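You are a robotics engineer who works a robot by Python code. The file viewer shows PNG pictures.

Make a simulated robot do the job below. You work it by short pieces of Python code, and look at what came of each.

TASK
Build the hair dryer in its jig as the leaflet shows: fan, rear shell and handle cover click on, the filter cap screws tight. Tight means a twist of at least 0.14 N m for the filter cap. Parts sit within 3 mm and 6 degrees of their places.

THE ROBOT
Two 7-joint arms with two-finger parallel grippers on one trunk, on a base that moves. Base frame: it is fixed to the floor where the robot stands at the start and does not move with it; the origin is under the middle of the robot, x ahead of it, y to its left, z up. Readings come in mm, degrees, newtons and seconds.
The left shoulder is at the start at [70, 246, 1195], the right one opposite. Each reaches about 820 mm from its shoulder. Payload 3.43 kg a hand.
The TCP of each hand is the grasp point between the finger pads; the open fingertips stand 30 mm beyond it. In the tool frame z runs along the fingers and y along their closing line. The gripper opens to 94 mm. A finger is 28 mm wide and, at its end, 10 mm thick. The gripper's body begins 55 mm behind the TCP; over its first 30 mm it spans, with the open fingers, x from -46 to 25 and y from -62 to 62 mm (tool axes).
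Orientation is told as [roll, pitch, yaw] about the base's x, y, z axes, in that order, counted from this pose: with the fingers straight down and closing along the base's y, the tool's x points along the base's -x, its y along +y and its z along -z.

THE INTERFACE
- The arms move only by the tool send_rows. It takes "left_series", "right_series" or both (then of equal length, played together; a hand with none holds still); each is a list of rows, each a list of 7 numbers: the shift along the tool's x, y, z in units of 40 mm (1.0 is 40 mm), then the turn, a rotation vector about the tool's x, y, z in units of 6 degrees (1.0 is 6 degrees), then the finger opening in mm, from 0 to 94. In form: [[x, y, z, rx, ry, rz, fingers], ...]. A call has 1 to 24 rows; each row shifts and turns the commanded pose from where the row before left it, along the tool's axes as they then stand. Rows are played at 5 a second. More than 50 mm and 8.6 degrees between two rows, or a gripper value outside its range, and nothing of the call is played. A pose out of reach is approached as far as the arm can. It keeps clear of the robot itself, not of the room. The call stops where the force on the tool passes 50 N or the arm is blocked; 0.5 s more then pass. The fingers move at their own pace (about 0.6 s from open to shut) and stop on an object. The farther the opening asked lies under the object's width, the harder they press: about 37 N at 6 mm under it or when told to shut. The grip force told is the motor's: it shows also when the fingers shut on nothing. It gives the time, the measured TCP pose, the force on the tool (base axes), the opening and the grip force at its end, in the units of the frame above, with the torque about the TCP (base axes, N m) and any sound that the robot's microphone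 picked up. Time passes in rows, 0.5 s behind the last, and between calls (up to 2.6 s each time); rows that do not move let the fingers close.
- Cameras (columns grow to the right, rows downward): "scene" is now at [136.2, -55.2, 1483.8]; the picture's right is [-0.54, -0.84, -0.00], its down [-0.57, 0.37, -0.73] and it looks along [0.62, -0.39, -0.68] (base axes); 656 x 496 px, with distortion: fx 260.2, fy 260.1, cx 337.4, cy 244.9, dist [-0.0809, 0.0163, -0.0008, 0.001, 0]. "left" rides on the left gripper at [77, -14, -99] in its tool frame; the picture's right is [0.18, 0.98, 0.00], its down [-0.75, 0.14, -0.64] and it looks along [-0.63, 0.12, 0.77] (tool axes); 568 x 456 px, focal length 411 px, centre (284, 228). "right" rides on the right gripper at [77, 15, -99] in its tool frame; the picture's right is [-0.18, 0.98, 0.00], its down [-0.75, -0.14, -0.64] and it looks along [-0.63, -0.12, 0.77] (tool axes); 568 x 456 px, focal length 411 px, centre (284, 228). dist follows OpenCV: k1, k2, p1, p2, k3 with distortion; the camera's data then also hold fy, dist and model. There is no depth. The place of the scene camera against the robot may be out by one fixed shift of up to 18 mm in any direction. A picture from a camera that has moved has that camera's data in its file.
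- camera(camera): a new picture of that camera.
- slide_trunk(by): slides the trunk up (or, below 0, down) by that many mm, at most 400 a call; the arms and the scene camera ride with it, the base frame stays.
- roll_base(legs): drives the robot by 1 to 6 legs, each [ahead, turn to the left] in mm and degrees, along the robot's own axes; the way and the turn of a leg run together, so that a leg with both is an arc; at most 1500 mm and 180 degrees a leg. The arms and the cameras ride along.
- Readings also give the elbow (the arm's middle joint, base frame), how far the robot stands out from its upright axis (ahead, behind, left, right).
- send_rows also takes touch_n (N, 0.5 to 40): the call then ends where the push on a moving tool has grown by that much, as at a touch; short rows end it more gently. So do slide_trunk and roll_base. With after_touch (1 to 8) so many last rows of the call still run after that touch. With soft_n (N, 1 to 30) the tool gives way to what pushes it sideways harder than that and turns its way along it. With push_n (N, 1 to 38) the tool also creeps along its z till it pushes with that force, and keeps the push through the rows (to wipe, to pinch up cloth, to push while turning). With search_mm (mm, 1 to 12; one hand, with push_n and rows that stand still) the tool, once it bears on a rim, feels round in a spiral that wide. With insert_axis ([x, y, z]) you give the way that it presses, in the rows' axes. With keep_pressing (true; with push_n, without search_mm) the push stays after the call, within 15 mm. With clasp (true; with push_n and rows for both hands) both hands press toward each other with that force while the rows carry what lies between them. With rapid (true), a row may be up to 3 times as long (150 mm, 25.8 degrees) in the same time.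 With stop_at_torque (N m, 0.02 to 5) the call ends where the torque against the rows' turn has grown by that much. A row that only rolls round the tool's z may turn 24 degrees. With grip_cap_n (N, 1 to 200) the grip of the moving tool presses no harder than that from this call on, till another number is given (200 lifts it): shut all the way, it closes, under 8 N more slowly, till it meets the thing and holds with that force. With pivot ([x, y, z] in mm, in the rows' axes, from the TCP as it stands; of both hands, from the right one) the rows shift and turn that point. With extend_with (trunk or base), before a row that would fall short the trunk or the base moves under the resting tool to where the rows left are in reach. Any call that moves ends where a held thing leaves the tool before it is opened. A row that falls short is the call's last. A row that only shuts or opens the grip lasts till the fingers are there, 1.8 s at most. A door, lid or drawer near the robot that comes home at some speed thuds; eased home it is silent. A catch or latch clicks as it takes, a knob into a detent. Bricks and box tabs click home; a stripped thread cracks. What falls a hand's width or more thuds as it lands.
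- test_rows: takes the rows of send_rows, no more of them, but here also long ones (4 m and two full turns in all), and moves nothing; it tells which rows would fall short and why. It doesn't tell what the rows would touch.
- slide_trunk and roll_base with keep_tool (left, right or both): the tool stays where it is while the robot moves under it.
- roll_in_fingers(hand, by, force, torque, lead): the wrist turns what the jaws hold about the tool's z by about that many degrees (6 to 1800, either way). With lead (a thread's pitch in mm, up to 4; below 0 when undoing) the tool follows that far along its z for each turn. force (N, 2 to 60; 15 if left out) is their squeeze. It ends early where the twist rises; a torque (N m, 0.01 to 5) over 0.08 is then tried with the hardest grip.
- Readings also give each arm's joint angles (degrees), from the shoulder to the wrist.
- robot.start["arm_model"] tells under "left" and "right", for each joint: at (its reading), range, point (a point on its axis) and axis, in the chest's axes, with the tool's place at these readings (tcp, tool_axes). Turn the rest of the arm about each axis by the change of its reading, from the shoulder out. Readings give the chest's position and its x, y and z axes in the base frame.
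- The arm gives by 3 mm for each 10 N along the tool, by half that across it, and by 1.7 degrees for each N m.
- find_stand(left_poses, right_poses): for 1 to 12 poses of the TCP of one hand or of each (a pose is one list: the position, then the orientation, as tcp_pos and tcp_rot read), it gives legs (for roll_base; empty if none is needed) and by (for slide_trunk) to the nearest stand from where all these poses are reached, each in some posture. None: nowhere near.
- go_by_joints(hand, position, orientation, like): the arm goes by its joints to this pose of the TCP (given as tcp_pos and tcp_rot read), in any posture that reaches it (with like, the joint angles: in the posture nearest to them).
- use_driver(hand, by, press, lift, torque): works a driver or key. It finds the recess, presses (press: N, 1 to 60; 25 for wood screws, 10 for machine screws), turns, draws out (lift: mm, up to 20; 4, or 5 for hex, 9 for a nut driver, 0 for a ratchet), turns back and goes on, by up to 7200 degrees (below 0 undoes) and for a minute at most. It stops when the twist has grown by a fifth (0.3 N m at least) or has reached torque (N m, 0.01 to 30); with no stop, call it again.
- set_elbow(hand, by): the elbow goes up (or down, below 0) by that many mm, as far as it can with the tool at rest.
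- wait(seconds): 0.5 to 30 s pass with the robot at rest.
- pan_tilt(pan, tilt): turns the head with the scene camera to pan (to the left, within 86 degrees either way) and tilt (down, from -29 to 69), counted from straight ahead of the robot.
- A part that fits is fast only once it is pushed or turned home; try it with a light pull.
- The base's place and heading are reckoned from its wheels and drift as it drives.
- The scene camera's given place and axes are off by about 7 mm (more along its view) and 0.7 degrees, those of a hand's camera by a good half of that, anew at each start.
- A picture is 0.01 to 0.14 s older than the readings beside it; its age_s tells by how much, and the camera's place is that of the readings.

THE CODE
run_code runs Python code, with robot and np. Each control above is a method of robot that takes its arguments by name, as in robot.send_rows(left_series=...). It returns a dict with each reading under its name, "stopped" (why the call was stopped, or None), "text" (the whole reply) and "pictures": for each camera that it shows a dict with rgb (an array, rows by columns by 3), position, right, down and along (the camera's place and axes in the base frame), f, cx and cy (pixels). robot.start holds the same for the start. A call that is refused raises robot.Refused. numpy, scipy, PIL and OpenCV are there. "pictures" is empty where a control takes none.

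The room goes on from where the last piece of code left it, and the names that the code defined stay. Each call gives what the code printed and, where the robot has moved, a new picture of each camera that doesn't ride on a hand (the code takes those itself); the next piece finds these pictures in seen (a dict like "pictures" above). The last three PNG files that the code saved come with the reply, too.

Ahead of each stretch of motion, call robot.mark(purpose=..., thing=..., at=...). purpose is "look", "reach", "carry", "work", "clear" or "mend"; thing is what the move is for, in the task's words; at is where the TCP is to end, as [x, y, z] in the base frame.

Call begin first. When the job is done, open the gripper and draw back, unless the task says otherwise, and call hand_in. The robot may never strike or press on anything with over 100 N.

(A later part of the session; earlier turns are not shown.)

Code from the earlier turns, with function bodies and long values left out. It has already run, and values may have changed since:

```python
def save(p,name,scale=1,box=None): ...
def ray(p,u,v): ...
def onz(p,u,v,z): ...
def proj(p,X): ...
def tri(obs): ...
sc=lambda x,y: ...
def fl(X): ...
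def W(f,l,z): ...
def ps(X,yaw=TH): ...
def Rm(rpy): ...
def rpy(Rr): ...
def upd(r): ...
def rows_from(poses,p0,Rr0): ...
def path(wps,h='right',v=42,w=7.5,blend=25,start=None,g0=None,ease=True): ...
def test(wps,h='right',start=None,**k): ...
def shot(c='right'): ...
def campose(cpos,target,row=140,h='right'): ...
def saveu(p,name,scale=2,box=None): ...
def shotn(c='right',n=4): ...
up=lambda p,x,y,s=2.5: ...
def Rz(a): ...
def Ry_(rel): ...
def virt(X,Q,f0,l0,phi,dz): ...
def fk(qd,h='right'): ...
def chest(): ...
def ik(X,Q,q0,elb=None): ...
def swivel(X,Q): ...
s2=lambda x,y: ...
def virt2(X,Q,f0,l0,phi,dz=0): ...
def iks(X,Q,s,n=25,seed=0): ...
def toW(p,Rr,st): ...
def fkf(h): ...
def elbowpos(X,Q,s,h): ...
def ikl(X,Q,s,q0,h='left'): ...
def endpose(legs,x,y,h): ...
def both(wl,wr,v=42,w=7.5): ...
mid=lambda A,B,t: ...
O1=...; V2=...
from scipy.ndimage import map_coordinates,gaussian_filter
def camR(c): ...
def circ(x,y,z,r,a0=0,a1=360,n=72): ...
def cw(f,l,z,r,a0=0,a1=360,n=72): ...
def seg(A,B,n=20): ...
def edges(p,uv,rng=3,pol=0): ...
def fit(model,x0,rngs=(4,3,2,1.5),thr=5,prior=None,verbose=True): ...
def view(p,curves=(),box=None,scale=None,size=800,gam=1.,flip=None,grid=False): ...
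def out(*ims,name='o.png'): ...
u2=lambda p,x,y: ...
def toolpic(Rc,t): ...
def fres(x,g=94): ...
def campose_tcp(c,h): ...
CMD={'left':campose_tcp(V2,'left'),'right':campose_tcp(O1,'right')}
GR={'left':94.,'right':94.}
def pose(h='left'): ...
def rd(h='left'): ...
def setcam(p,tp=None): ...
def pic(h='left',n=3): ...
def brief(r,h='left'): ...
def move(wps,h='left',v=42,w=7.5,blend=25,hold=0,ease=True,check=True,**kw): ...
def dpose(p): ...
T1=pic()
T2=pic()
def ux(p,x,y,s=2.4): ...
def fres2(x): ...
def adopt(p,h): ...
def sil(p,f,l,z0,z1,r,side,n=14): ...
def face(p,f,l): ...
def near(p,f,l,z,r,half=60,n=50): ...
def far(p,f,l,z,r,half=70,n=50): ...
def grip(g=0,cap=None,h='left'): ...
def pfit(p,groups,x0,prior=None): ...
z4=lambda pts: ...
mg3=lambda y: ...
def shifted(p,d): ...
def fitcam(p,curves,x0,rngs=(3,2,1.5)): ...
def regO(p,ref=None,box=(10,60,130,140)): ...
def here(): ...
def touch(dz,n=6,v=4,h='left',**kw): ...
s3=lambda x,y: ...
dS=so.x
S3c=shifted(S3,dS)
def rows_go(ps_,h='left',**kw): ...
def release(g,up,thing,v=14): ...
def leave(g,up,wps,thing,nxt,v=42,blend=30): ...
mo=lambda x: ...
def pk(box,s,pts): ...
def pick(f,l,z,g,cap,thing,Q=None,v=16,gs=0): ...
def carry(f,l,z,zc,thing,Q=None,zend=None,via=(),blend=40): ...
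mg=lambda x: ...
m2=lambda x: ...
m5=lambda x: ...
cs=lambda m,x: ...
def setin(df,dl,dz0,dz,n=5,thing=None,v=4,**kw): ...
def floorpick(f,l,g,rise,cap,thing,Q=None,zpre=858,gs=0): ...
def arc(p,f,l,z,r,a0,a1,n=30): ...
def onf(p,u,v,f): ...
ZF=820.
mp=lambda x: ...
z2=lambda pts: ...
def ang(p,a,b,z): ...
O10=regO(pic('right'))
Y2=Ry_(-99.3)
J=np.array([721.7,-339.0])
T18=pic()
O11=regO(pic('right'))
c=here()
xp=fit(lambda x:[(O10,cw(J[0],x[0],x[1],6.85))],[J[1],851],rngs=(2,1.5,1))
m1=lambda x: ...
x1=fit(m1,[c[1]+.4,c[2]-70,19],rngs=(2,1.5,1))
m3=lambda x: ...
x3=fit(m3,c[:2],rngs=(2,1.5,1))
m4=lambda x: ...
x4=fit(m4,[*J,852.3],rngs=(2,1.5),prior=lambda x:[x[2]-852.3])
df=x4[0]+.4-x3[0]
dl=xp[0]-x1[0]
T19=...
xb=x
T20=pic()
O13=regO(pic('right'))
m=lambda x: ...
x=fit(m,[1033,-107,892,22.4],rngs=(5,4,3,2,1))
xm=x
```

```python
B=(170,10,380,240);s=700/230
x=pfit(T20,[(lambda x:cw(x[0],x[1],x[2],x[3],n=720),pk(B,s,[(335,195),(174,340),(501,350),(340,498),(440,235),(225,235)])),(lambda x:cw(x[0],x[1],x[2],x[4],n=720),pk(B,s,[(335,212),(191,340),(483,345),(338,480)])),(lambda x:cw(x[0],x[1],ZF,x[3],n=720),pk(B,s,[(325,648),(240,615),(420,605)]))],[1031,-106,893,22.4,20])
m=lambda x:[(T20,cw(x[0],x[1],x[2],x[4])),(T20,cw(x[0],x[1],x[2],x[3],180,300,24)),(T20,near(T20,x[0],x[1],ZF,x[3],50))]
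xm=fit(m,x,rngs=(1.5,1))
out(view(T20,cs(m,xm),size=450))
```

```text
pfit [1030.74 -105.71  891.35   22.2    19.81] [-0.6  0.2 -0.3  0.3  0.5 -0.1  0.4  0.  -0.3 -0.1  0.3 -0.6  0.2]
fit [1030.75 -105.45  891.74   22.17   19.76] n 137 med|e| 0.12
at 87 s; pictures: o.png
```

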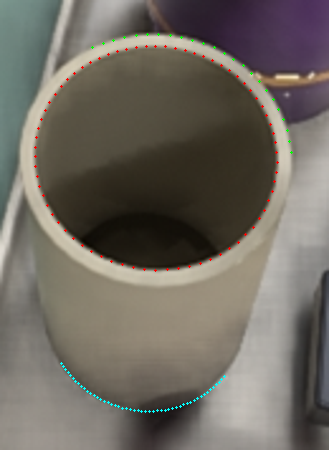

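```python
pick(1030.8,-105.6,900,53,12,'mica tube',Q=Y2)
T21=pic()
carry(J[0],J[1],993,1012,'mica tube',blend=25)
T22=pic();O14=regO(pic('right'));c=here()
cv=[cw(c[0],c[1],c[2]-80,22.2),cw(c[0],c[1],c[2]-8.3,19.8),cw(*J,852.3,30)]
out(view(T22,cv,box=(180,0,370,290),size=800,gam=.8),view(O14,cv,box=(235,0,350,200),size=800))
```

```text
t 88.6 stop: None | read [1027.5 -100.3  905.6] cmd [1030.8 -105.6  900. ] rot [ -0.3   0.  -99.3] F [0.07 0.12 0.4 ] T [-0.01, 0.02, -0.01] w 54.0 gf 0.0
t 90.0 stop: None | read [1027.75 -100.44  905.7 ] cmd [1030.8 -105.6  900. ] rot [ -0.1   0.1 -99.3] F [0.01 0.32 0.3 ] T [0.03, 0.01, 0.03] w 43.6 gf 9.9
t 93.4 stop: None | read [ 720.97 -335.13  999.1 ] cmd [ 721.7 -339.   993. ] rot [  0.    0.  -89.8] F [ 0.36 -0.52 -1.3 ] T [-0.01, 0.0, 0.02] w 43.6 gf 9.6
 reg [-0.48 -0.23] 0.994
at 93 s; pictures: scene, o.png
```

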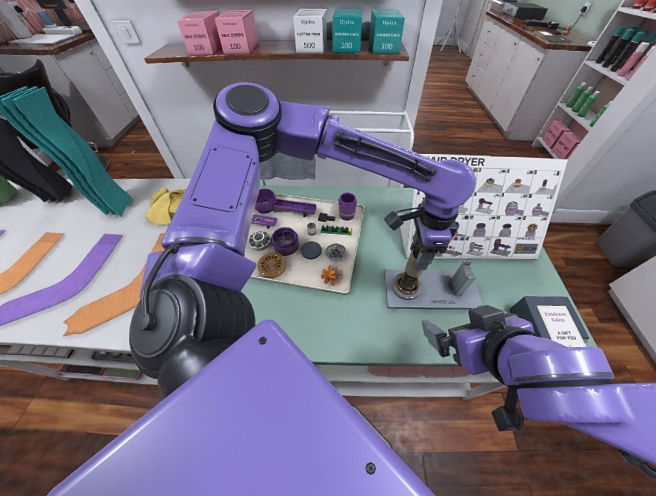

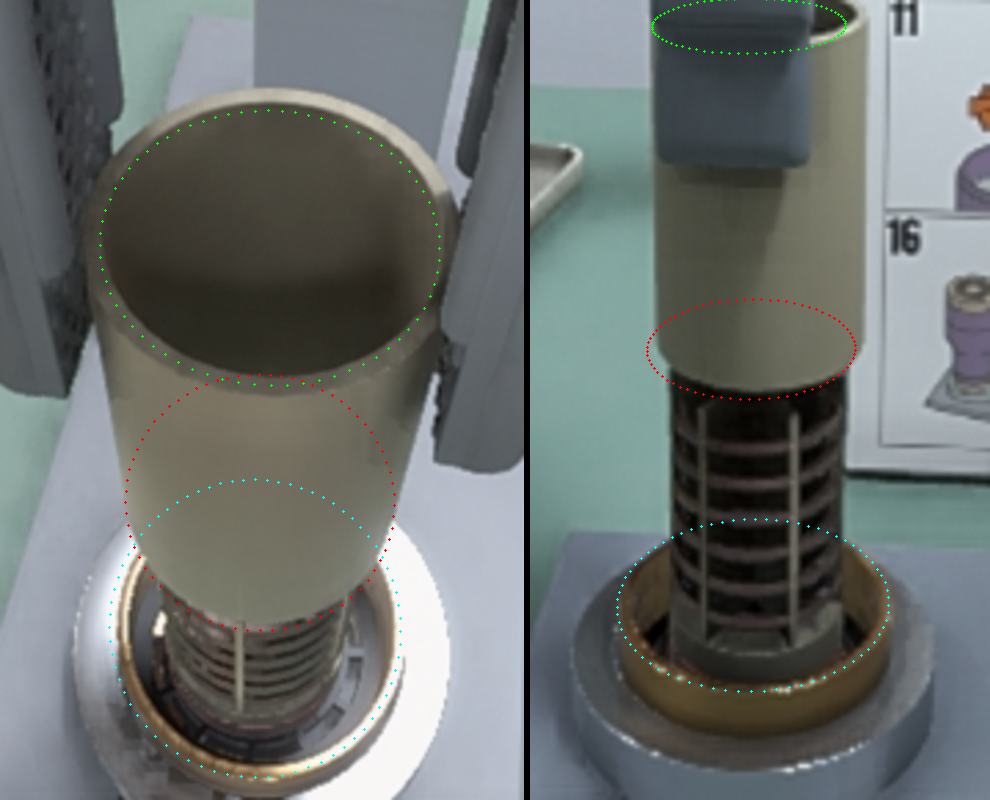

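```python
def sl(p,f,l,z0,z1,r,rngs=(3,2,1.5,1)):
    m=lambda x:[(p,sil(p,f,x[0],z0,z1,x[1],1)),(p,sil(p,f,x[0],z0,z1,x[1],-1))]
    x=fit(m,[l,r],rngs=rngs,verbose=False);print('sil z',z0,z1,'l,r',x);return x
def sf(p,f,l,z0,z1,r,rngs=(3,2,1.5,1)):
    m=lambda x:[(p,sil(p,x[0],l,z0,z1,x[1],1)),(p,sil(p,x[0],l,z0,z1,x[1],-1))]
    x=fit(m,[f,r],rngs=rngs,verbose=False);print('sil z',z0,z1,'f,r',x);return x
h1=sl(O14,J[0],J[1]-.5,885,901,19.3);h0=sl(O14,J[0],J[1]-.5,858,875,19.3)
t0=sl(O14,c[0],c[1]-1.8,917,930,22.2);t1=sl(O14,c[0],c[1]-2.2,940,955,22.2)
print('heater top',onf(O13,349.5-(887-645)/4.286,139.5-141/4.286,J[0]))
m4=lambda x:[(T22,arc(T22,x[0],x[1],x[2],40,-110,-50)),(T22,arc(T22,x[0],x[1],x[2],40,50,110))]
x4=fit(m4,[J[0]-1.4,J[1]+1,842],rngs=(2,1.5),prior=lambda x:[x[2]-842])
m5=lambda x:[(T22,arc(T22,x[0],x[1],844,19.3,-60,60))]
x5=fit(m5,x4[:2],rngs=(2,1.5))
m3=lambda x:[(T22,arc(T22,x[0],x[1],c[2]-80,22.2,-75,75))]
x3=fit(m3,[c[0],c[1]-1],rngs=(2,1.5,1))
m6=lambda x:[(T22,cw(x[0],x[1],x[2],19.8))]
x6=fit(m6,[c[0],c[1]-1,c[2]-8.3],rngs=(2,1.5,1))
a=sf(T22,c[0],x3[1],920,940,22.2)
out(view(T22,cs(m4,x4)+cs(m5,x5)+cs(m3,x3),size=700,gam=.8))
```

```text
sil z 885 901 l,r [-340.36   18.99]
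sil z 858 875 l,r [-339.86   18.77]
sil z 917 930 l,r [-340.96   22.25]
sil z 940 955 l,r [-341.06   22.09]
heater top [ 721.7  -340.27  906.99]
fit [ 720.3  -338.82  841.74] n 58 med|e| 0.21
fit [ 720.46 -338.87] n 19 med|e| 0.51
fit [ 721.9  -339.97] n 22 med|e| 0.16
fit [ 721.38 -339.38  986.01] n 70 med|e| 0.17
sil z 920 940 f,r [721.75  22.23]
at 93 s; pictures: o.png
```

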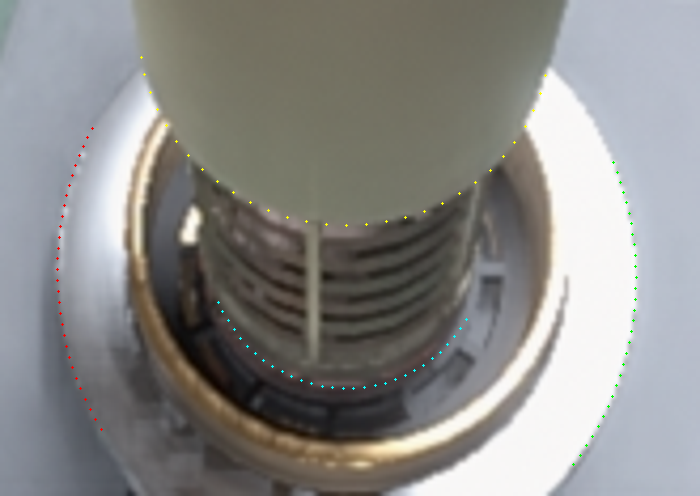

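```python
g=T22['rgb'].astype(float).sum(2)
for z in(855,870,885):
    fs=np.arange(717,725,.1);uv=proj(T22,[W(f,-339+19.3,z) for f in fs]);I=map_coordinates(gaussian_filter(g,(2,.5)),[uv[:,1],uv[:,0]],order=3);print(z,fs[I.argmax()])
g=T19['rgb'].astype(float).sum(2)
for z in(855,870,885):
    fs=np.arange(718,726,.1);uv=proj(T19,[W(f,-340+19.3,z) for f in fs]);I=map_coordinates(gaussian_filter(g,(2,.5)),[uv[:,1],uv[:,0]],order=3);print('held',z,fs[I.argmax()]-fl(T19['cmd'][0])[0])
```

```text
855 721.400000000001
870 721.400000000001
885 721.400000000001
held 855 0.09761449261429789
held 870 -0.00238550738572485
held 885 -0.00238550738572485
at 93 s; pictures: none, as the robot has not moved
```

```python
setin(-.5,.45,-2,-81,n=4,v=4.5,thing='mica tube')
T23=pic();O15=regO(pic('right'))
out(view(T23,box=(180,0,370,290),size=600,gam=.8),view(O15,box=(235,0,350,200),size=600))
```

```text
t 98.1 stop: stopped in row 20 (left hand): the force on the tool changed by as much as was asked; the commanded pose now lies on the row's line, as far along as the tool got | read [ 719.62 -334.08  921.6 ] cmd [ 722.12 -338.08  917.3 ] rot [  0.1   0.  -89.8] F [0.29 1.13 0.9 ] T [0.0, -0.02, 0.02] w 43.6 gf 9.8
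   > stopped in row 20 (left hand): the force on the tool changed by as much as was asked; the commanded pose now lies on the row's line, as far along as the tool got
 at [ 721.2  -338.55  917.3 ]
 reg [-0.17  0.26] 0.988
at 98 s; pictures: scene, o.png
```

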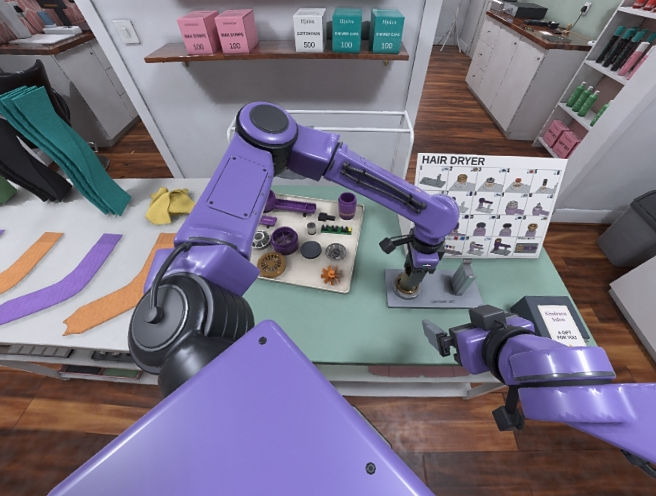

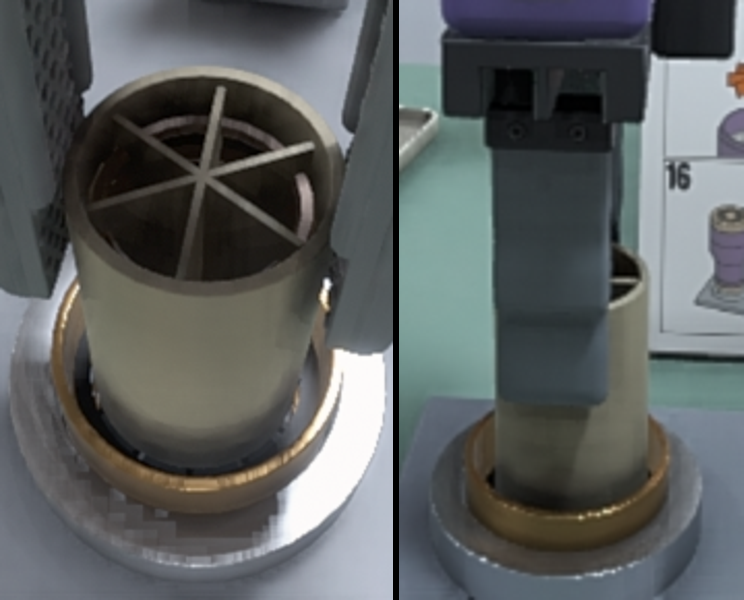

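```python
leave(52,50,[(W(1002,-174,978),Y2,72),(W(1002,-174,955),Y2,72)],'mica tube','barrel')
T24=pic();O16=regO(pic('right'))
out(view(T24,box=(170,0,380,240),size=800,gam=.7,grid=True),view(O16,box=(235,0,350,140),size=600))
```

```text
t 98.6 stop: None | read [ 719.74 -334.14  921.4 ] cmd [ 721.2  -338.55  917.3 ] rot [  0.1   0.  -89.8] F [-0.11 -0.34  0.5 ] T [0.0, 0.04, 0.03] w 52.4 gf 0.0
t 101.5 stop: None | read [1000.87 -169.2   958.6 ] cmd [1002. -174.  955.] rot [  0.    0.1 -99.2] F [ 0.22 -0.04 -0.7 ] T [-0.03, 0.0, 0.04] w 71.7 gf 0.1
 reg [-0.05 -0.04] 0.995
at 101 s; pictures: scene, o.png
```

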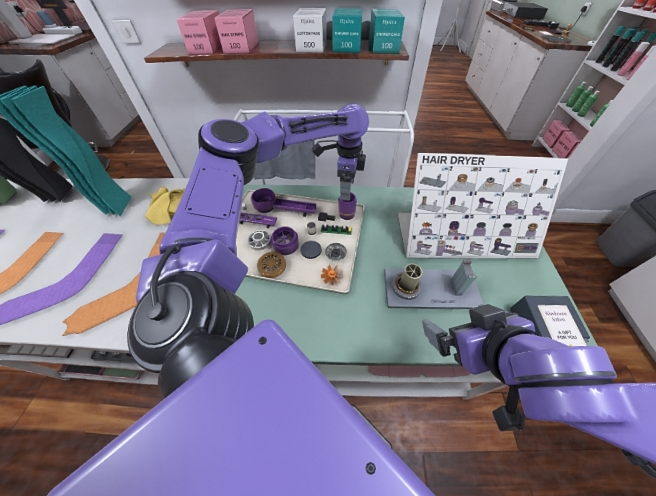

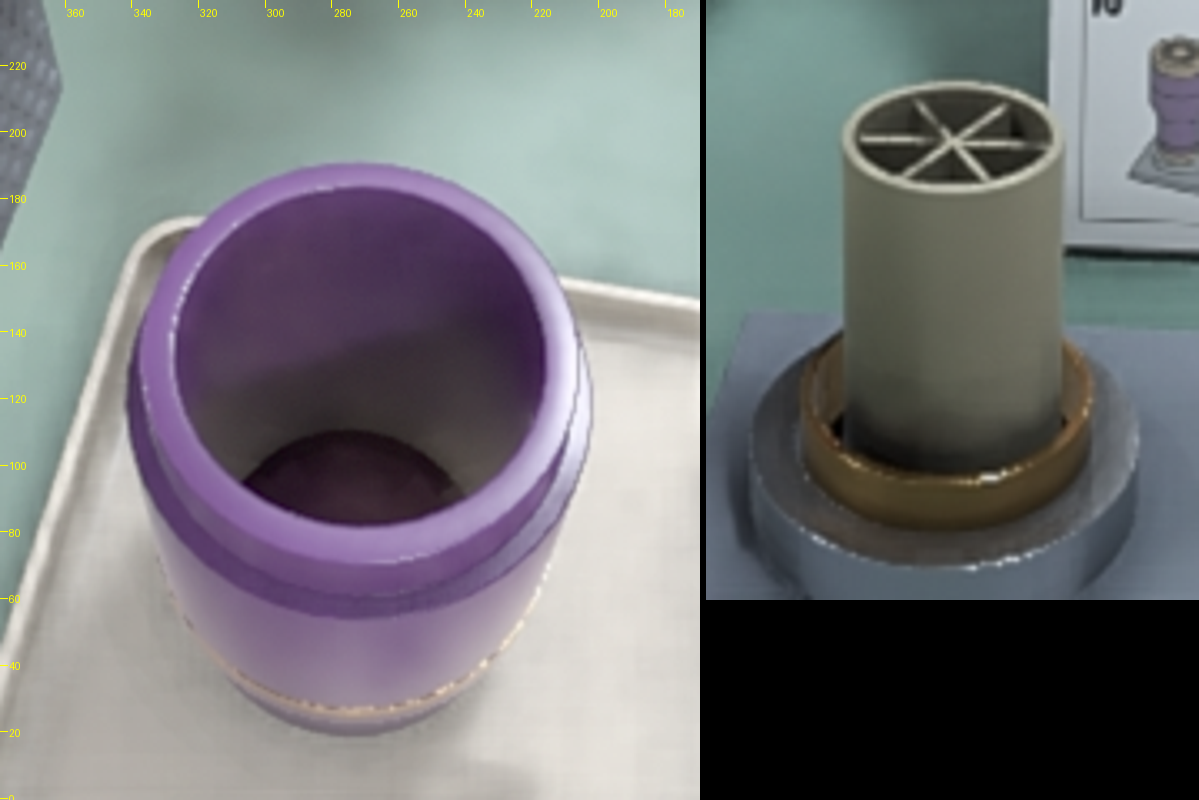

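```python
B=(170,0,380,240);s=800/240
C=lambda i,j:(lambda x:cw(x[0],x[1],x[i] if i is not None else ZF,x[j],n=720))
x=pfit(T24,[(C(2,3),pk(B,s,[(360,162),(250,190),(480,195),(365,565)])),(C(2,4),pk(B,s,[(360,186),(175,350),(546,355),(362,526)])),(C(None,4),pk(B,s,[(350,430),(270,458),(440,465)])),(C(5,6),pk(B,s,[(126,400),(594,405),(360,618)]))],[1002,-174,898,27,23,886,30])
m=lambda x:[(T24,cw(x[0],x[1],x[2],x[4])),(T24,far(T24,x[0],x[1],x[2],x[3],55)),(T24,far(T24,x[0],x[1],ZF,x[4],40)),(T24,near(T24,x[0],x[1],x[5],x[6],100))]
xb=fit(m,x,rngs=(1.5,1))
out(view(T24,cs(m,xb)+[cw(xb[0],xb[1],ZF,xb[3])],size=500,gam=.7),view(O16,[cw(xb[0],xb[1],ZF,xb[3]),cw(xb[0],xb[1],xb[2],xb[3]),cw(xb[0],xb[1],xb[5],xb[6])],size=500))
```

```text
pfit [1000.69 -175.06  898.29   27.24   23.05  888.9    30.2 ] [ 0.   0.6 -0.2 -0.3 -0.5 -0.3  0.4  0.2 -0.2  0.5 -0.2 -0.   0.   0. ]
fit [1000.72 -175.11  898.19   27.22   23.19  888.18   30.36] n 217 med|e| 0.11
at 101 s; pictures: o.png
```

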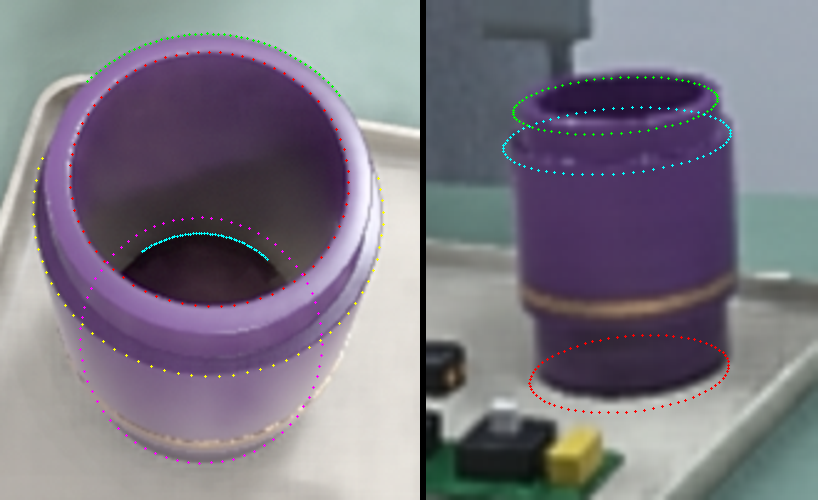

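```python
pick(1000.7,-175.1,898,69,15,'barrel',Q=Y2)
T25=pic()
carry(J[0]-.3,J[1]+.3,996,1000,'barrel',zend=1014,blend=30)
T26=pic();O17=regO(pic('right'));c=here()
a0=sl(O17,J[0],J[1]-.5,880,903,22.2);a1=sl(O17,c[0],c[1]-1,920,931,27.2);a2=sl(O17,c[0],c[1]-1.2,940,962,30.3)
b0=sf(T26,J[0],J[1],855,880,22.2);b2=sf(T26,c[0],c[1],940,965,30.3)
m4=lambda x:[(T26,arc(T26,x[0],x[1],x[2],40,-110,-50)),(T26,arc(T26,x[0],x[1],x[2],40,50,110))]
x4=fit(m4,[J[0]-1,J[1],842],rngs=(3,2,1.5),prior=lambda x:[x[2]-842])
cv=[cw(c[0],c[1],c[2]-78,27.2),cw(c[0],c[1],c[2]+.2,23.1),cw(*J,852.3,30),np.r_[sil(T26,b0[0],J[1],855,880,b0[1],1),sil(T26,b0[0],J[1],855,880,b0[1],-1)]]
out(view(T26,cv,box=(160,0,390,310),size=800,gam=.8),view(O17,cv[:3],box=(235,0,350,200),size=800))
```

```text
t 103.0 stop: None | read [ 999.16 -170.13  901.5 ] cmd [1000.7 -175.1  898. ] rot [  0.    0.1 -99. ] F [ 0.11 -0.38 -0.3 ] T [-0.03, 0.02, 0.0] w 68.8 gf 0.1
t 104.2 stop: None | read [ 998.92 -170.72  901.1 ] cmd [1000.7 -175.1  898. ] rot [ -0.1   0.1 -99.2] F [-0.15 -0.56  0.8 ] T [0.01, 0.05, 0.0] w 58.5 gf 14.4
t 107.2 stop: None | read [ 721.39 -334.07  998.3 ] cmd [ 721.4 -338.7  996. ] rot [  0.1   0.  -89.9] F [-0.28  0.23 -1.3 ] T [-0.02, 0.01, 0.03] w 58.5 gf 14.1
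 reg [-0.55 -0.26] 0.994
sil z 880 903 l,r [-341.05   22.34]
sil z 920 931 l,r [-339.18   26.58]
sil z 940 962 l,r [-339.48   29.77]
sil z 855 880 f,r [720.78  22.58]
sil z 940 965 f,r [721.38  30.27]
fit [ 719.99 -338.87  844.72] n 49 med|e| 0.18
at 107 s; pictures: scene, o.png
```

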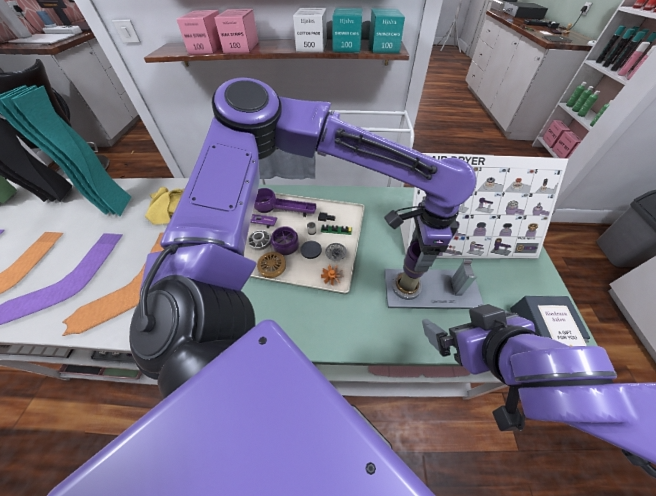

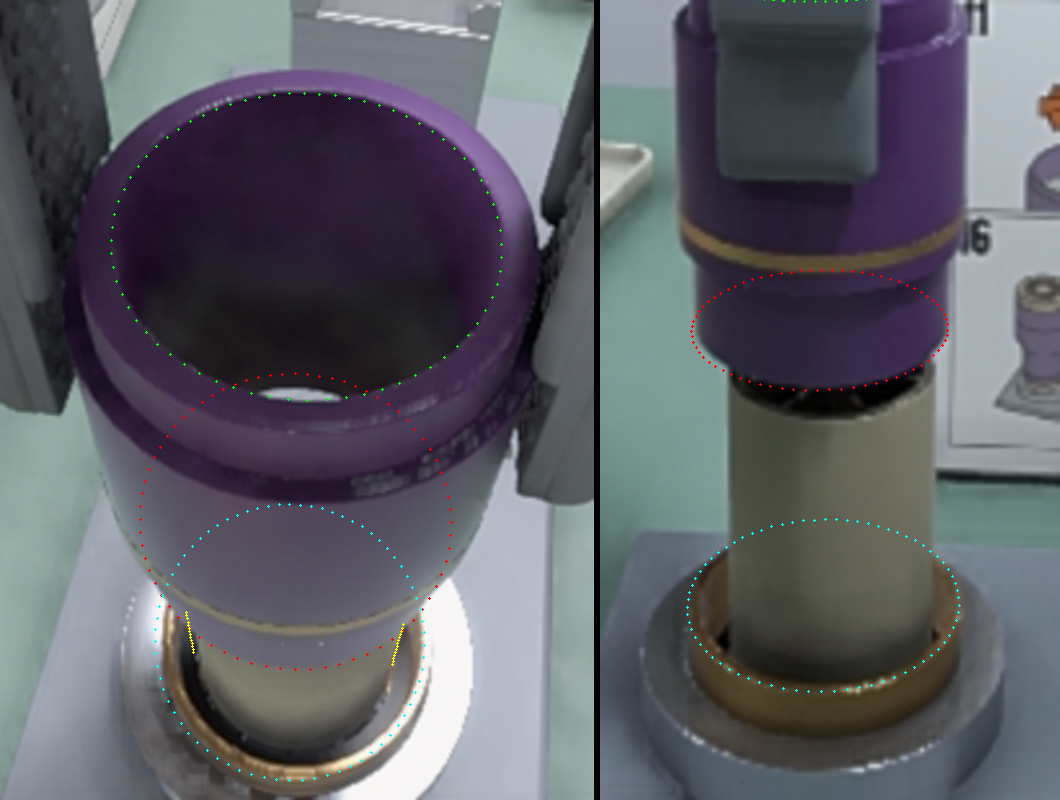

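```python
def glide(pts,n=4,v=4.5,thing=None,**kw):
    """pts: offsets (df,dl,dz) from here; short rows, ends at a touch"""
    q,Q=CMD['left'];g=GR['left'];ps_=[];a=q
    for d in pts:
        b=q+W(*d);k=max(1,int(np.ceil(np.linalg.norm(b-a)/v)));ps_+=[(a+(b-a)*(i+1)/k,Q,g) for i in range(k)];a=b
    if thing: robot.mark(purpose='carry',thing=thing,at=a.tolist())
    r=rows_go(ps_,touch_n=n,**kw)
    if r['stopped']:
        z=CMD['left'][0][2];PZ=np.array([p[0] for p in ps_])[::-1]
        CMD['left']=(np.array([np.interp(z,PZ[:,2],PZ[:,0]),np.interp(z,PZ[:,2],PZ[:,1]),z]),Q)
    print(' at',here());return r
glide([(-.7,-1.8,-2),(-.7,-1.8,-24),(-.8,-.8,-50),(-.8,-.8,-86)],thing='barrel',n=5)
T27=pic();O18=regO(pic('right'))
out(view(T27,box=(160,0,390,310),size=600,gam=.8),view(O18,box=(235,0,350,200),size=600))
```

```text
t 111.9 stop: stopped in row 20 (left hand): the force on the tool changed by as much as was asked; the commanded pose now lies on the row's line, as far along as the tool got | read [ 719.22 -334.5   917.5 ] cmd [ 721.72 -338.5   913.2 ] rot [  0.    0.  -89.9] F [0.71 0.42 0.4 ] T [0.01, 0.01, 0.02] w 58.5 gf 14.6
   > stopped in row 20 (left hand): the force on the tool changed by as much as was asked; the commanded pose now lies on the row's line, as far along as the tool got
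 at [ 720.6 -339.5  913.2]
 reg [-0.11  0.24] 0.99
at 112 s; pictures: scene, o.png
```

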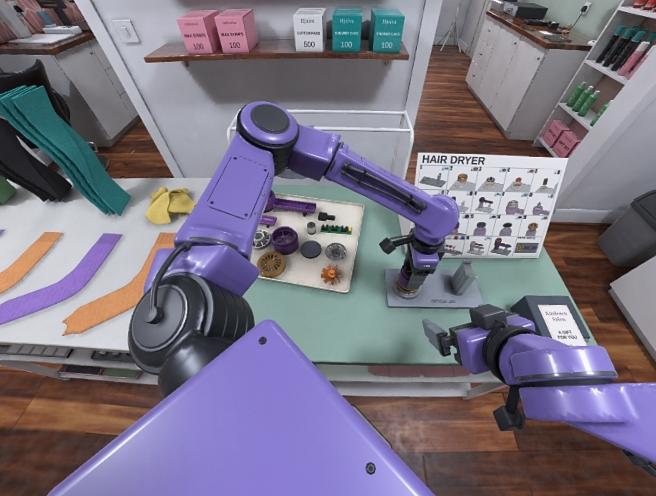

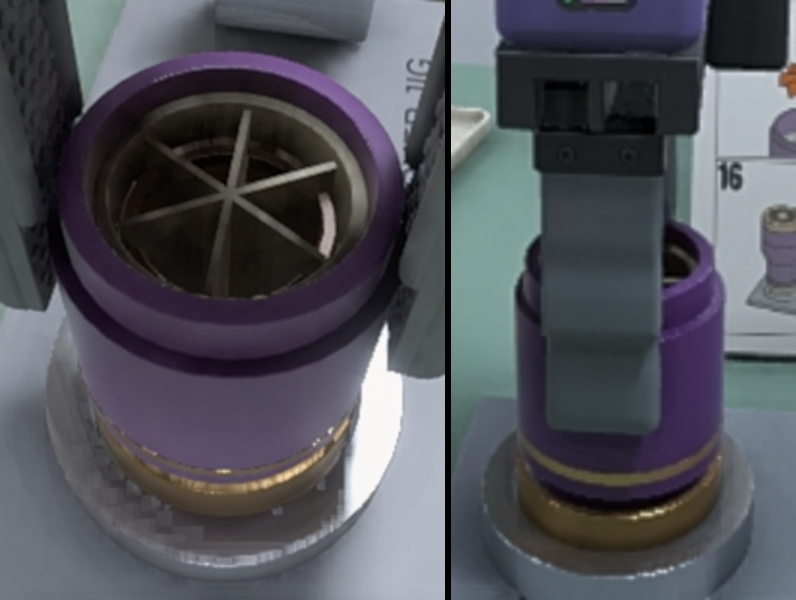

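```python
B=None
x=pfit(T2,[(lambda x:cw(x[0],x[1],x[2],x[3],n=720),z2([(250,572),(180,580),(110,625),(80,690),(110,762),(180,787),(260,772),(320,728)])),(lambda x:cw(x[0],x[1],x[2],x[3],n=720),[s3(428,66),s3(335,130),s3(520,135),s3(430,192)],S3c)],[1030,110,872,37]);xh=x
leave(68,50,[(W(xh[0],xh[1],965),Y2,90),(W(xh[0],xh[1],940),Y2,90)],'barrel','housing with handle')
T28=pic();O19=regO(pic('right'))
out(view(T28,box=(120,0,430,330),size=1000,gam=.7,grid=True),view(O19,box=(235,0,350,140),size=500))
```

```text
pfit [1029.71  114.72  875.07   39.43] [ 3.2 -0.6 -2.5 -0.7  2.1  0.5 -1.3 -1.1 -1.8  0.1 -1.   1.1]
t 112.5 stop: None | read [ 718.52 -333.88  917.3 ] cmd [ 720.6 -339.5  913.2] rot [  0.1   0.  -89.9] F [-0.11  0.38 -0.6 ] T [0.0, 0.01, -0.03] w 68.6 gf 0.1
t 116.5 stop: None | read [1026.62  119.91  944.  ] cmd [1029.71  114.72  940.  ] rot [ -0.1  -0.1 -99.4] F [-0.51 -0.05  0.  ] T [0.0, 0.02, 0.01] w 92.5 gf 0.1
 reg [-0.2  -0.05] 0.993
at 117 s; pictures: scene, o.png
```

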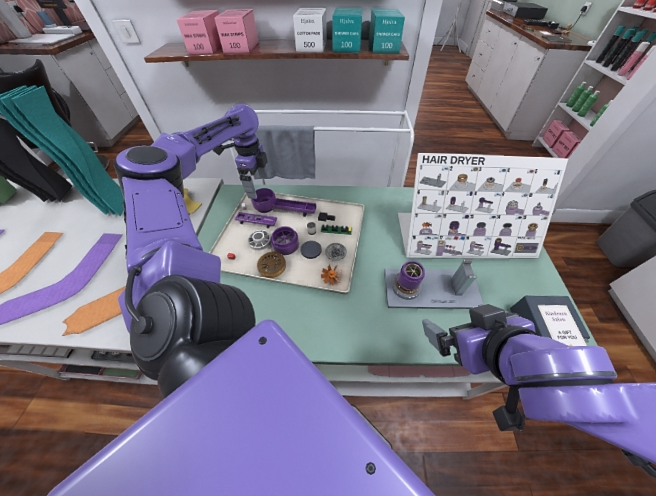

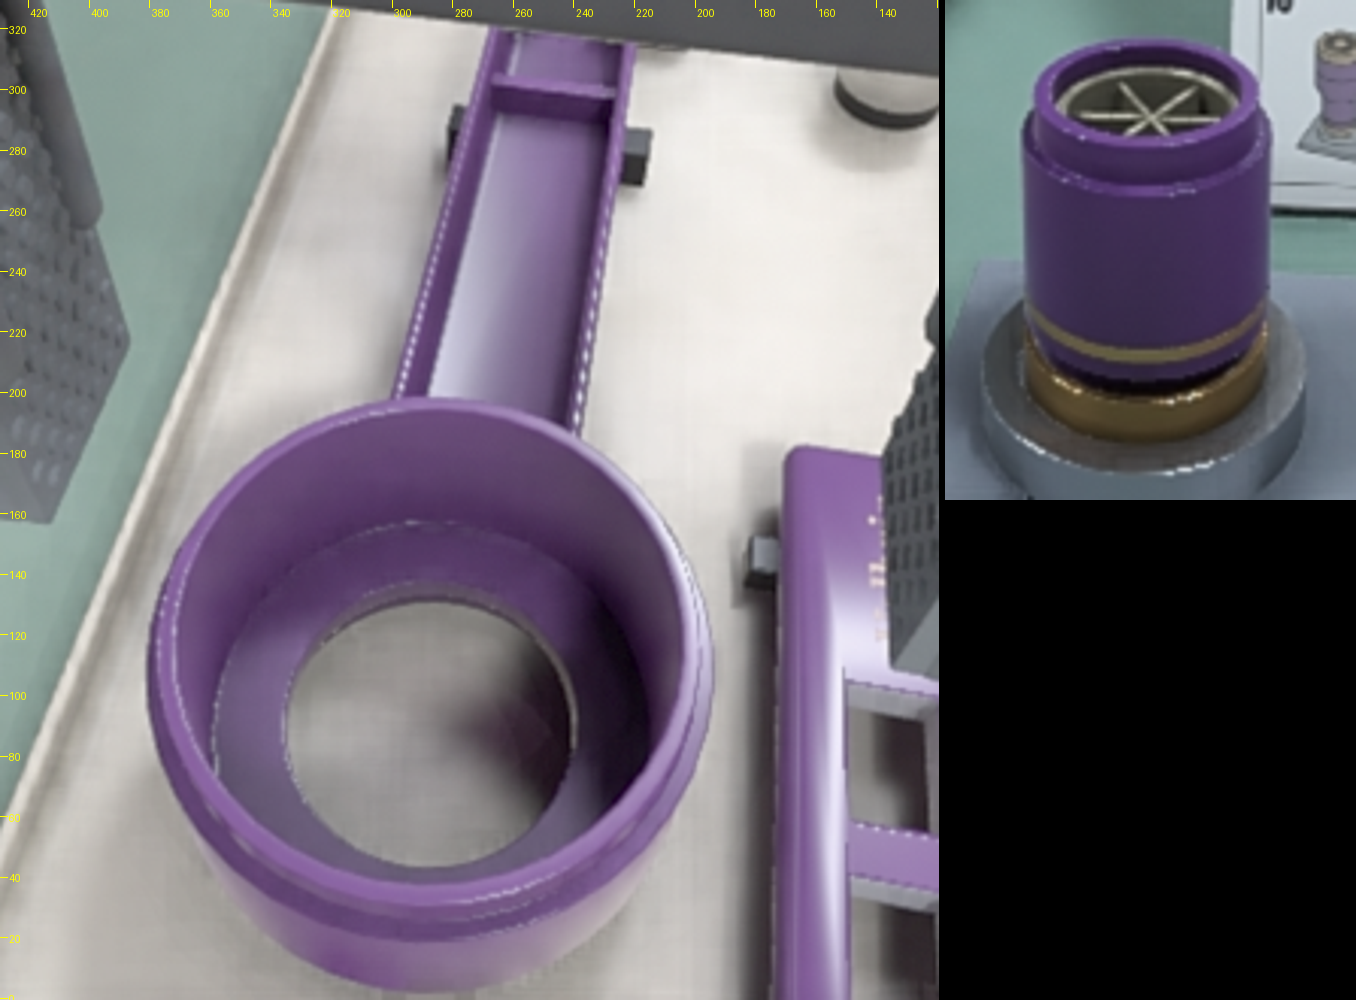

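```python
B=(120,0,430,330);s=1000/330
x=pfit(T28,[(C(2,3),pk(B,s,[(440,396),(300,427),(580,438),(430,905)])),(C(2,4),pk(B,s,[(178,640),(684,650),(430,884),(260,810),(610,810)])),(C(5,6),pk(B,s,[(146,675),(714,670),(430,942)])),(C(None,7),pk(B,s,[(435,602),(345,632),(530,635)])),(C(2,3),z2([(250,571),(180,580),(120,612)]),T2),(C(2,4),z2([(110,745),(180,776),(260,761),(305,727)]),T2)],[1035,115,875,37,35,867,40,27.8])
m=lambda x:[(T28,far(T28,x[0],x[1],x[2],x[3],55)),(T28,near(T28,x[0],x[1],x[2],x[4],100)),(T28,arc(T28,x[0],x[1],x[5],x[6],65,110)),(T28,arc(T28,x[0],x[1],x[5],x[6],-110,-65)),(T28,near(T28,x[0],x[1],x[5],x[6],30)),(T28,far(T28,x[0],x[1],ZF,x[7],40)),(T2,far(T2,x[0]+x[8],x[1],x[2],x[3],50))]
xh=fit(m,[*x,0],rngs=(1.5,1),prior=lambda x:[x[8],(x[7]-27.9)*3])
i1=view(T28,cs(m,xh)[:6],size=520,gam=.7)
for z in(850,855,860):
    A,Bb,Cc,D=[fl(onz(T28,u,v,z)) for u,v in pk(B,s,[(391,398),(489,30),(582,436),(637,45)])]
    print(z,A,Bb,Cc,D,np.degrees(np.arctan2(*(Bb-A)[1::-1])),np.degrees(np.arctan2(*(D-Cc)[1::-1])),np.degrees(np.arctan2(*((Bb+D)/2-[xh[0],xh[1],0])[1::-1])))
mb=lambda x:[(O19,far(O19,721,x[0],x[1],27.0,80)),(O19,near(O19,721,x[0],x[1],23.1,70))]
xbt=fit(mb,[-340,915],rngs=(2,1.5,1))
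out(i1,view(O19,cs(mb,xbt)+[cw(721,xbt[0],xbt[1]-62,30.3)],box=(245,15,345,140),size=700,gam=.6))
```

```text
pfit [1035.2   110.56  867.16   40.2    37.13  860.56   42.93   25.84] [ 0.2 -0.1  0.7  0.3 -0.6 -0.2 -1.2  2.1  0.1 -0.6  0.6 -0.   0.3  0.3 -0.5  2.5 -0.9 -3.6  1.3  0.2 -1.6 -0.8]
fit [1035.27  112.97  871.76   39.     36.44  865.87   41.81   27.87   -2.68] n 245 med|e| 0.12
850 [1044.38   58.8   850.  ] [1026.11  -51.14  850.  ] [1009.28   66.44  850.  ] [990.7  -46.25 850.  ] -99.43491160961014 -99.35881961162735 -99.43500109065522
855 [1044.04   62.39  855.  ] [1026.26  -44.64  855.  ] [1009.87   69.83  855.  ] [991.79 -39.88 855.  ] -99.43491160961018 -99.35881961162734 -99.59672954911603
860 [1043.71   65.97  860.  ] [1026.41  -38.14  860.  ] [1010.47   73.21  860.  ] [992.88 -33.51 860.  ] -99.43491160961008 -99.35881961162738 -99.77227411540912
fit [-340.49  915.18] n 70 med|e| 0.19
at 117 s; pictures: o.png
```

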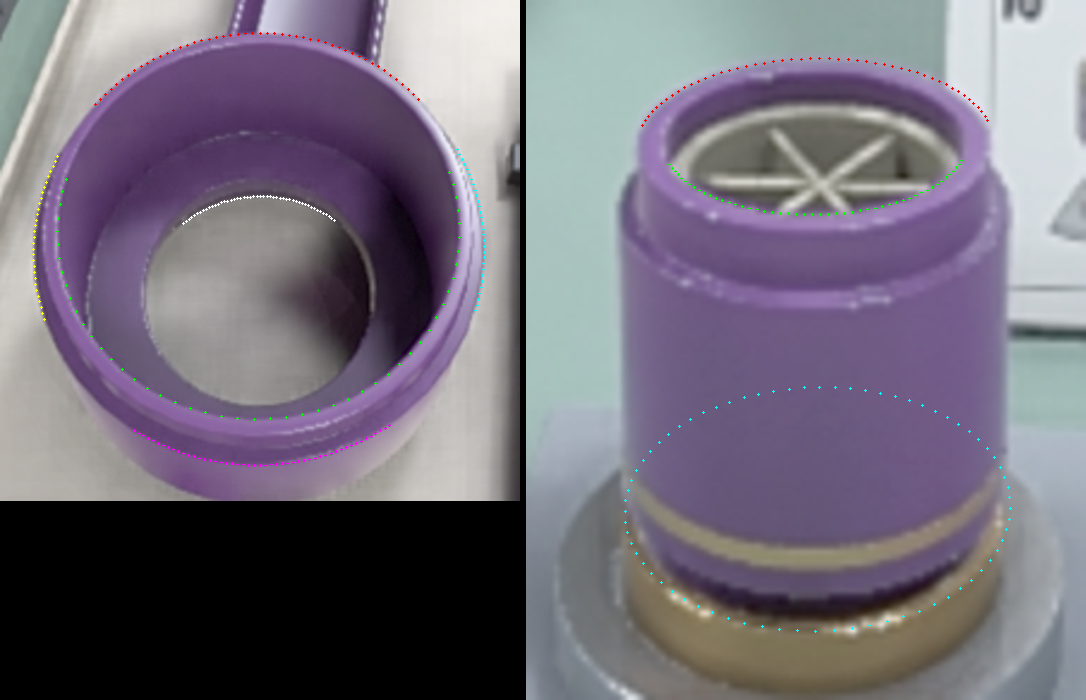

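```python
a=fl(onz(*u2(V2,615,417),828.7));b=fl(onz(*u2(V2,713,434),828.7));print(a,b,(a+b)/2,np.degrees(np.arctan2(*((a+b)/2-[721.3,-339.2,0])[1::-1])))
m=lambda x:[(V2,seg(W(x[0]+x[2],-310,828.7),W(x[0]+x[2]+x[1],-530,828.7),40)),(V2,seg(W(x[0]-x[2],-310,828.7),W(x[0]-x[2]+x[1],-530,828.7),40))]
a=fl(onz(*u2(V2,742,822),828.7));b=fl(onz(*u2(V2,441,750),828.7));print(a,b)
x=fit(m,[721.3,0,(b[0]-a[0])/2],rngs=(2,1.5,1));print('plate dir',np.degrees(np.arctan2(-220,x[1])))
out(view(T26,box=(180,240,300,320),scale=6,grid=True),view(O19,box=(80,0,160,150),scale=6,grid=True))
```

```text
[ 746.52 -473.2   828.7 ] [ 694.63 -472.85  828.7 ] [ 720.57 -473.02  828.7 ] -90.31040739789357
[ 662.09 -284.11  828.7 ] [ 779.56 -284.51  828.7 ]
fit [721.8   -0.26  58.8 ] n 80 med|e| 0.15
plate dir -90.06725774489529
at 117 s; pictures: o.png
```

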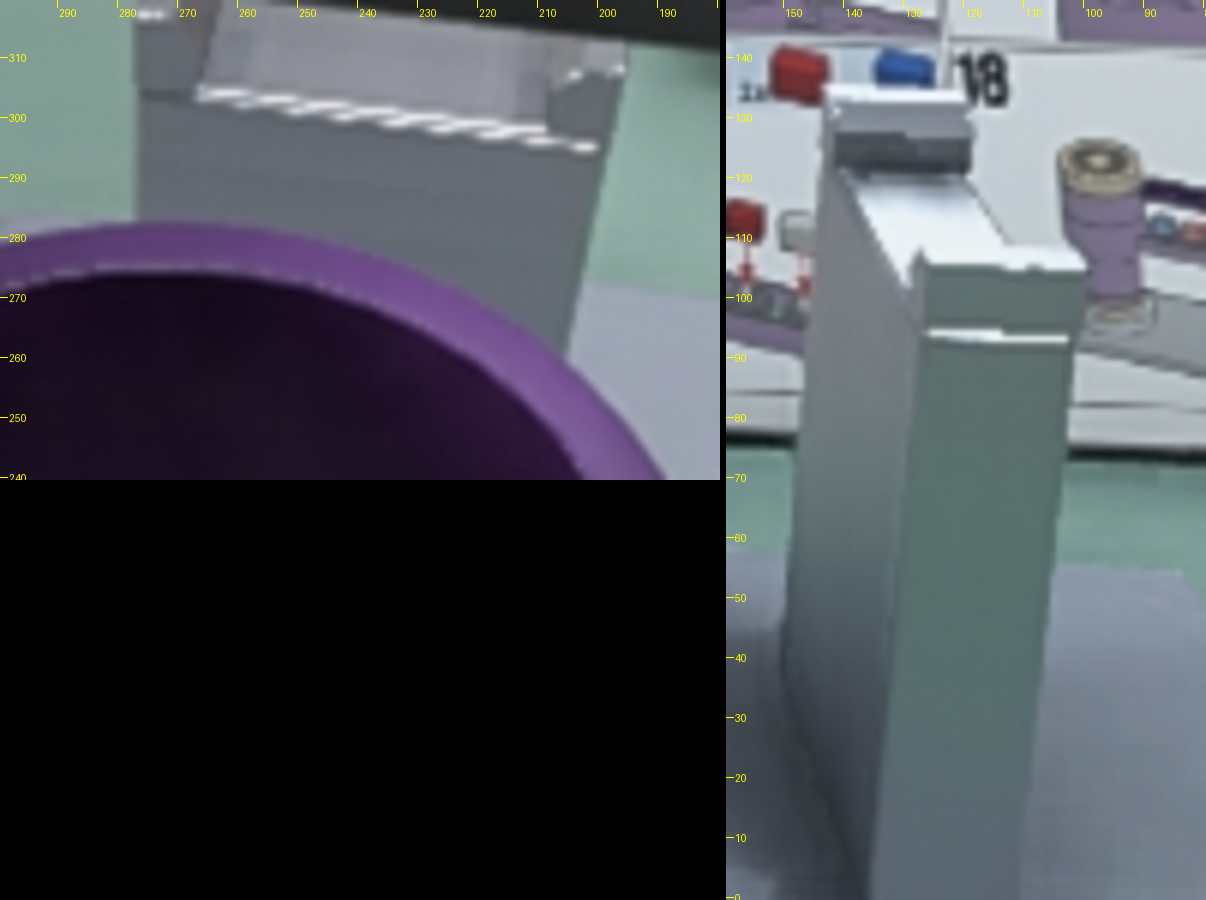

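```python
Y2=Ry_(-99.4);Y=Ry_(-90.1)
pick(1035.3,112.6,877,94,25,'housing with handle',Q=Y2)
T29=pic()
carry(721,-339.8,982,985,'housing with handle',via=[(W(790,-150,995),Y,0)],zend=995,blend=45)
T30=pic();O20=regO(pic('right'));c=here()
cv=[cw(c[0],c[1],c[2]-57,30.3),cw(c[0],c[1],c[2]-5.3,36.4),cw(721,-340.5,915,27)]
out(view(T30,cv,box=(110,0,440,330),size=900,gam=.7,grid=True),name='a.png');out(view(O20,cv,box=(20,0,380,220),size=1300,gam=.7,grid=True),name='b.png')
```

```text
t 118.1 stop: None | read [1032.11  117.58  881.7 ] cmd [1035.3  112.6  877. ] rot [ -0.1   0.  -99.4] F [ 0.62 -0.34 -0.2 ] T [-0.04, -0.01, -0.04] w 92.5 gf 0.1
t 118.9 stop: None | read [1032.12  117.89  882.  ] cmd [1035.3  112.6  877. ] rot [ -0.1   0.  -99.4] F [-0.17  0.58  0.6 ] T [0.0, -0.01, 0.0] w 82.7 gf 21.4
t 123.2 stop: None | read [ 719.36 -336.03  985.8 ] cmd [ 721.  -339.8  982. ] rot [  0.    0.2 -89.9] F [-0.46 -0.55 -0.6 ] T [0.05, 0.0, -0.01] w 82.6 gf 21.5
 reg [-0.3  -0.15] 0.578
at 123 s; pictures: scene, a.png, b.png
```

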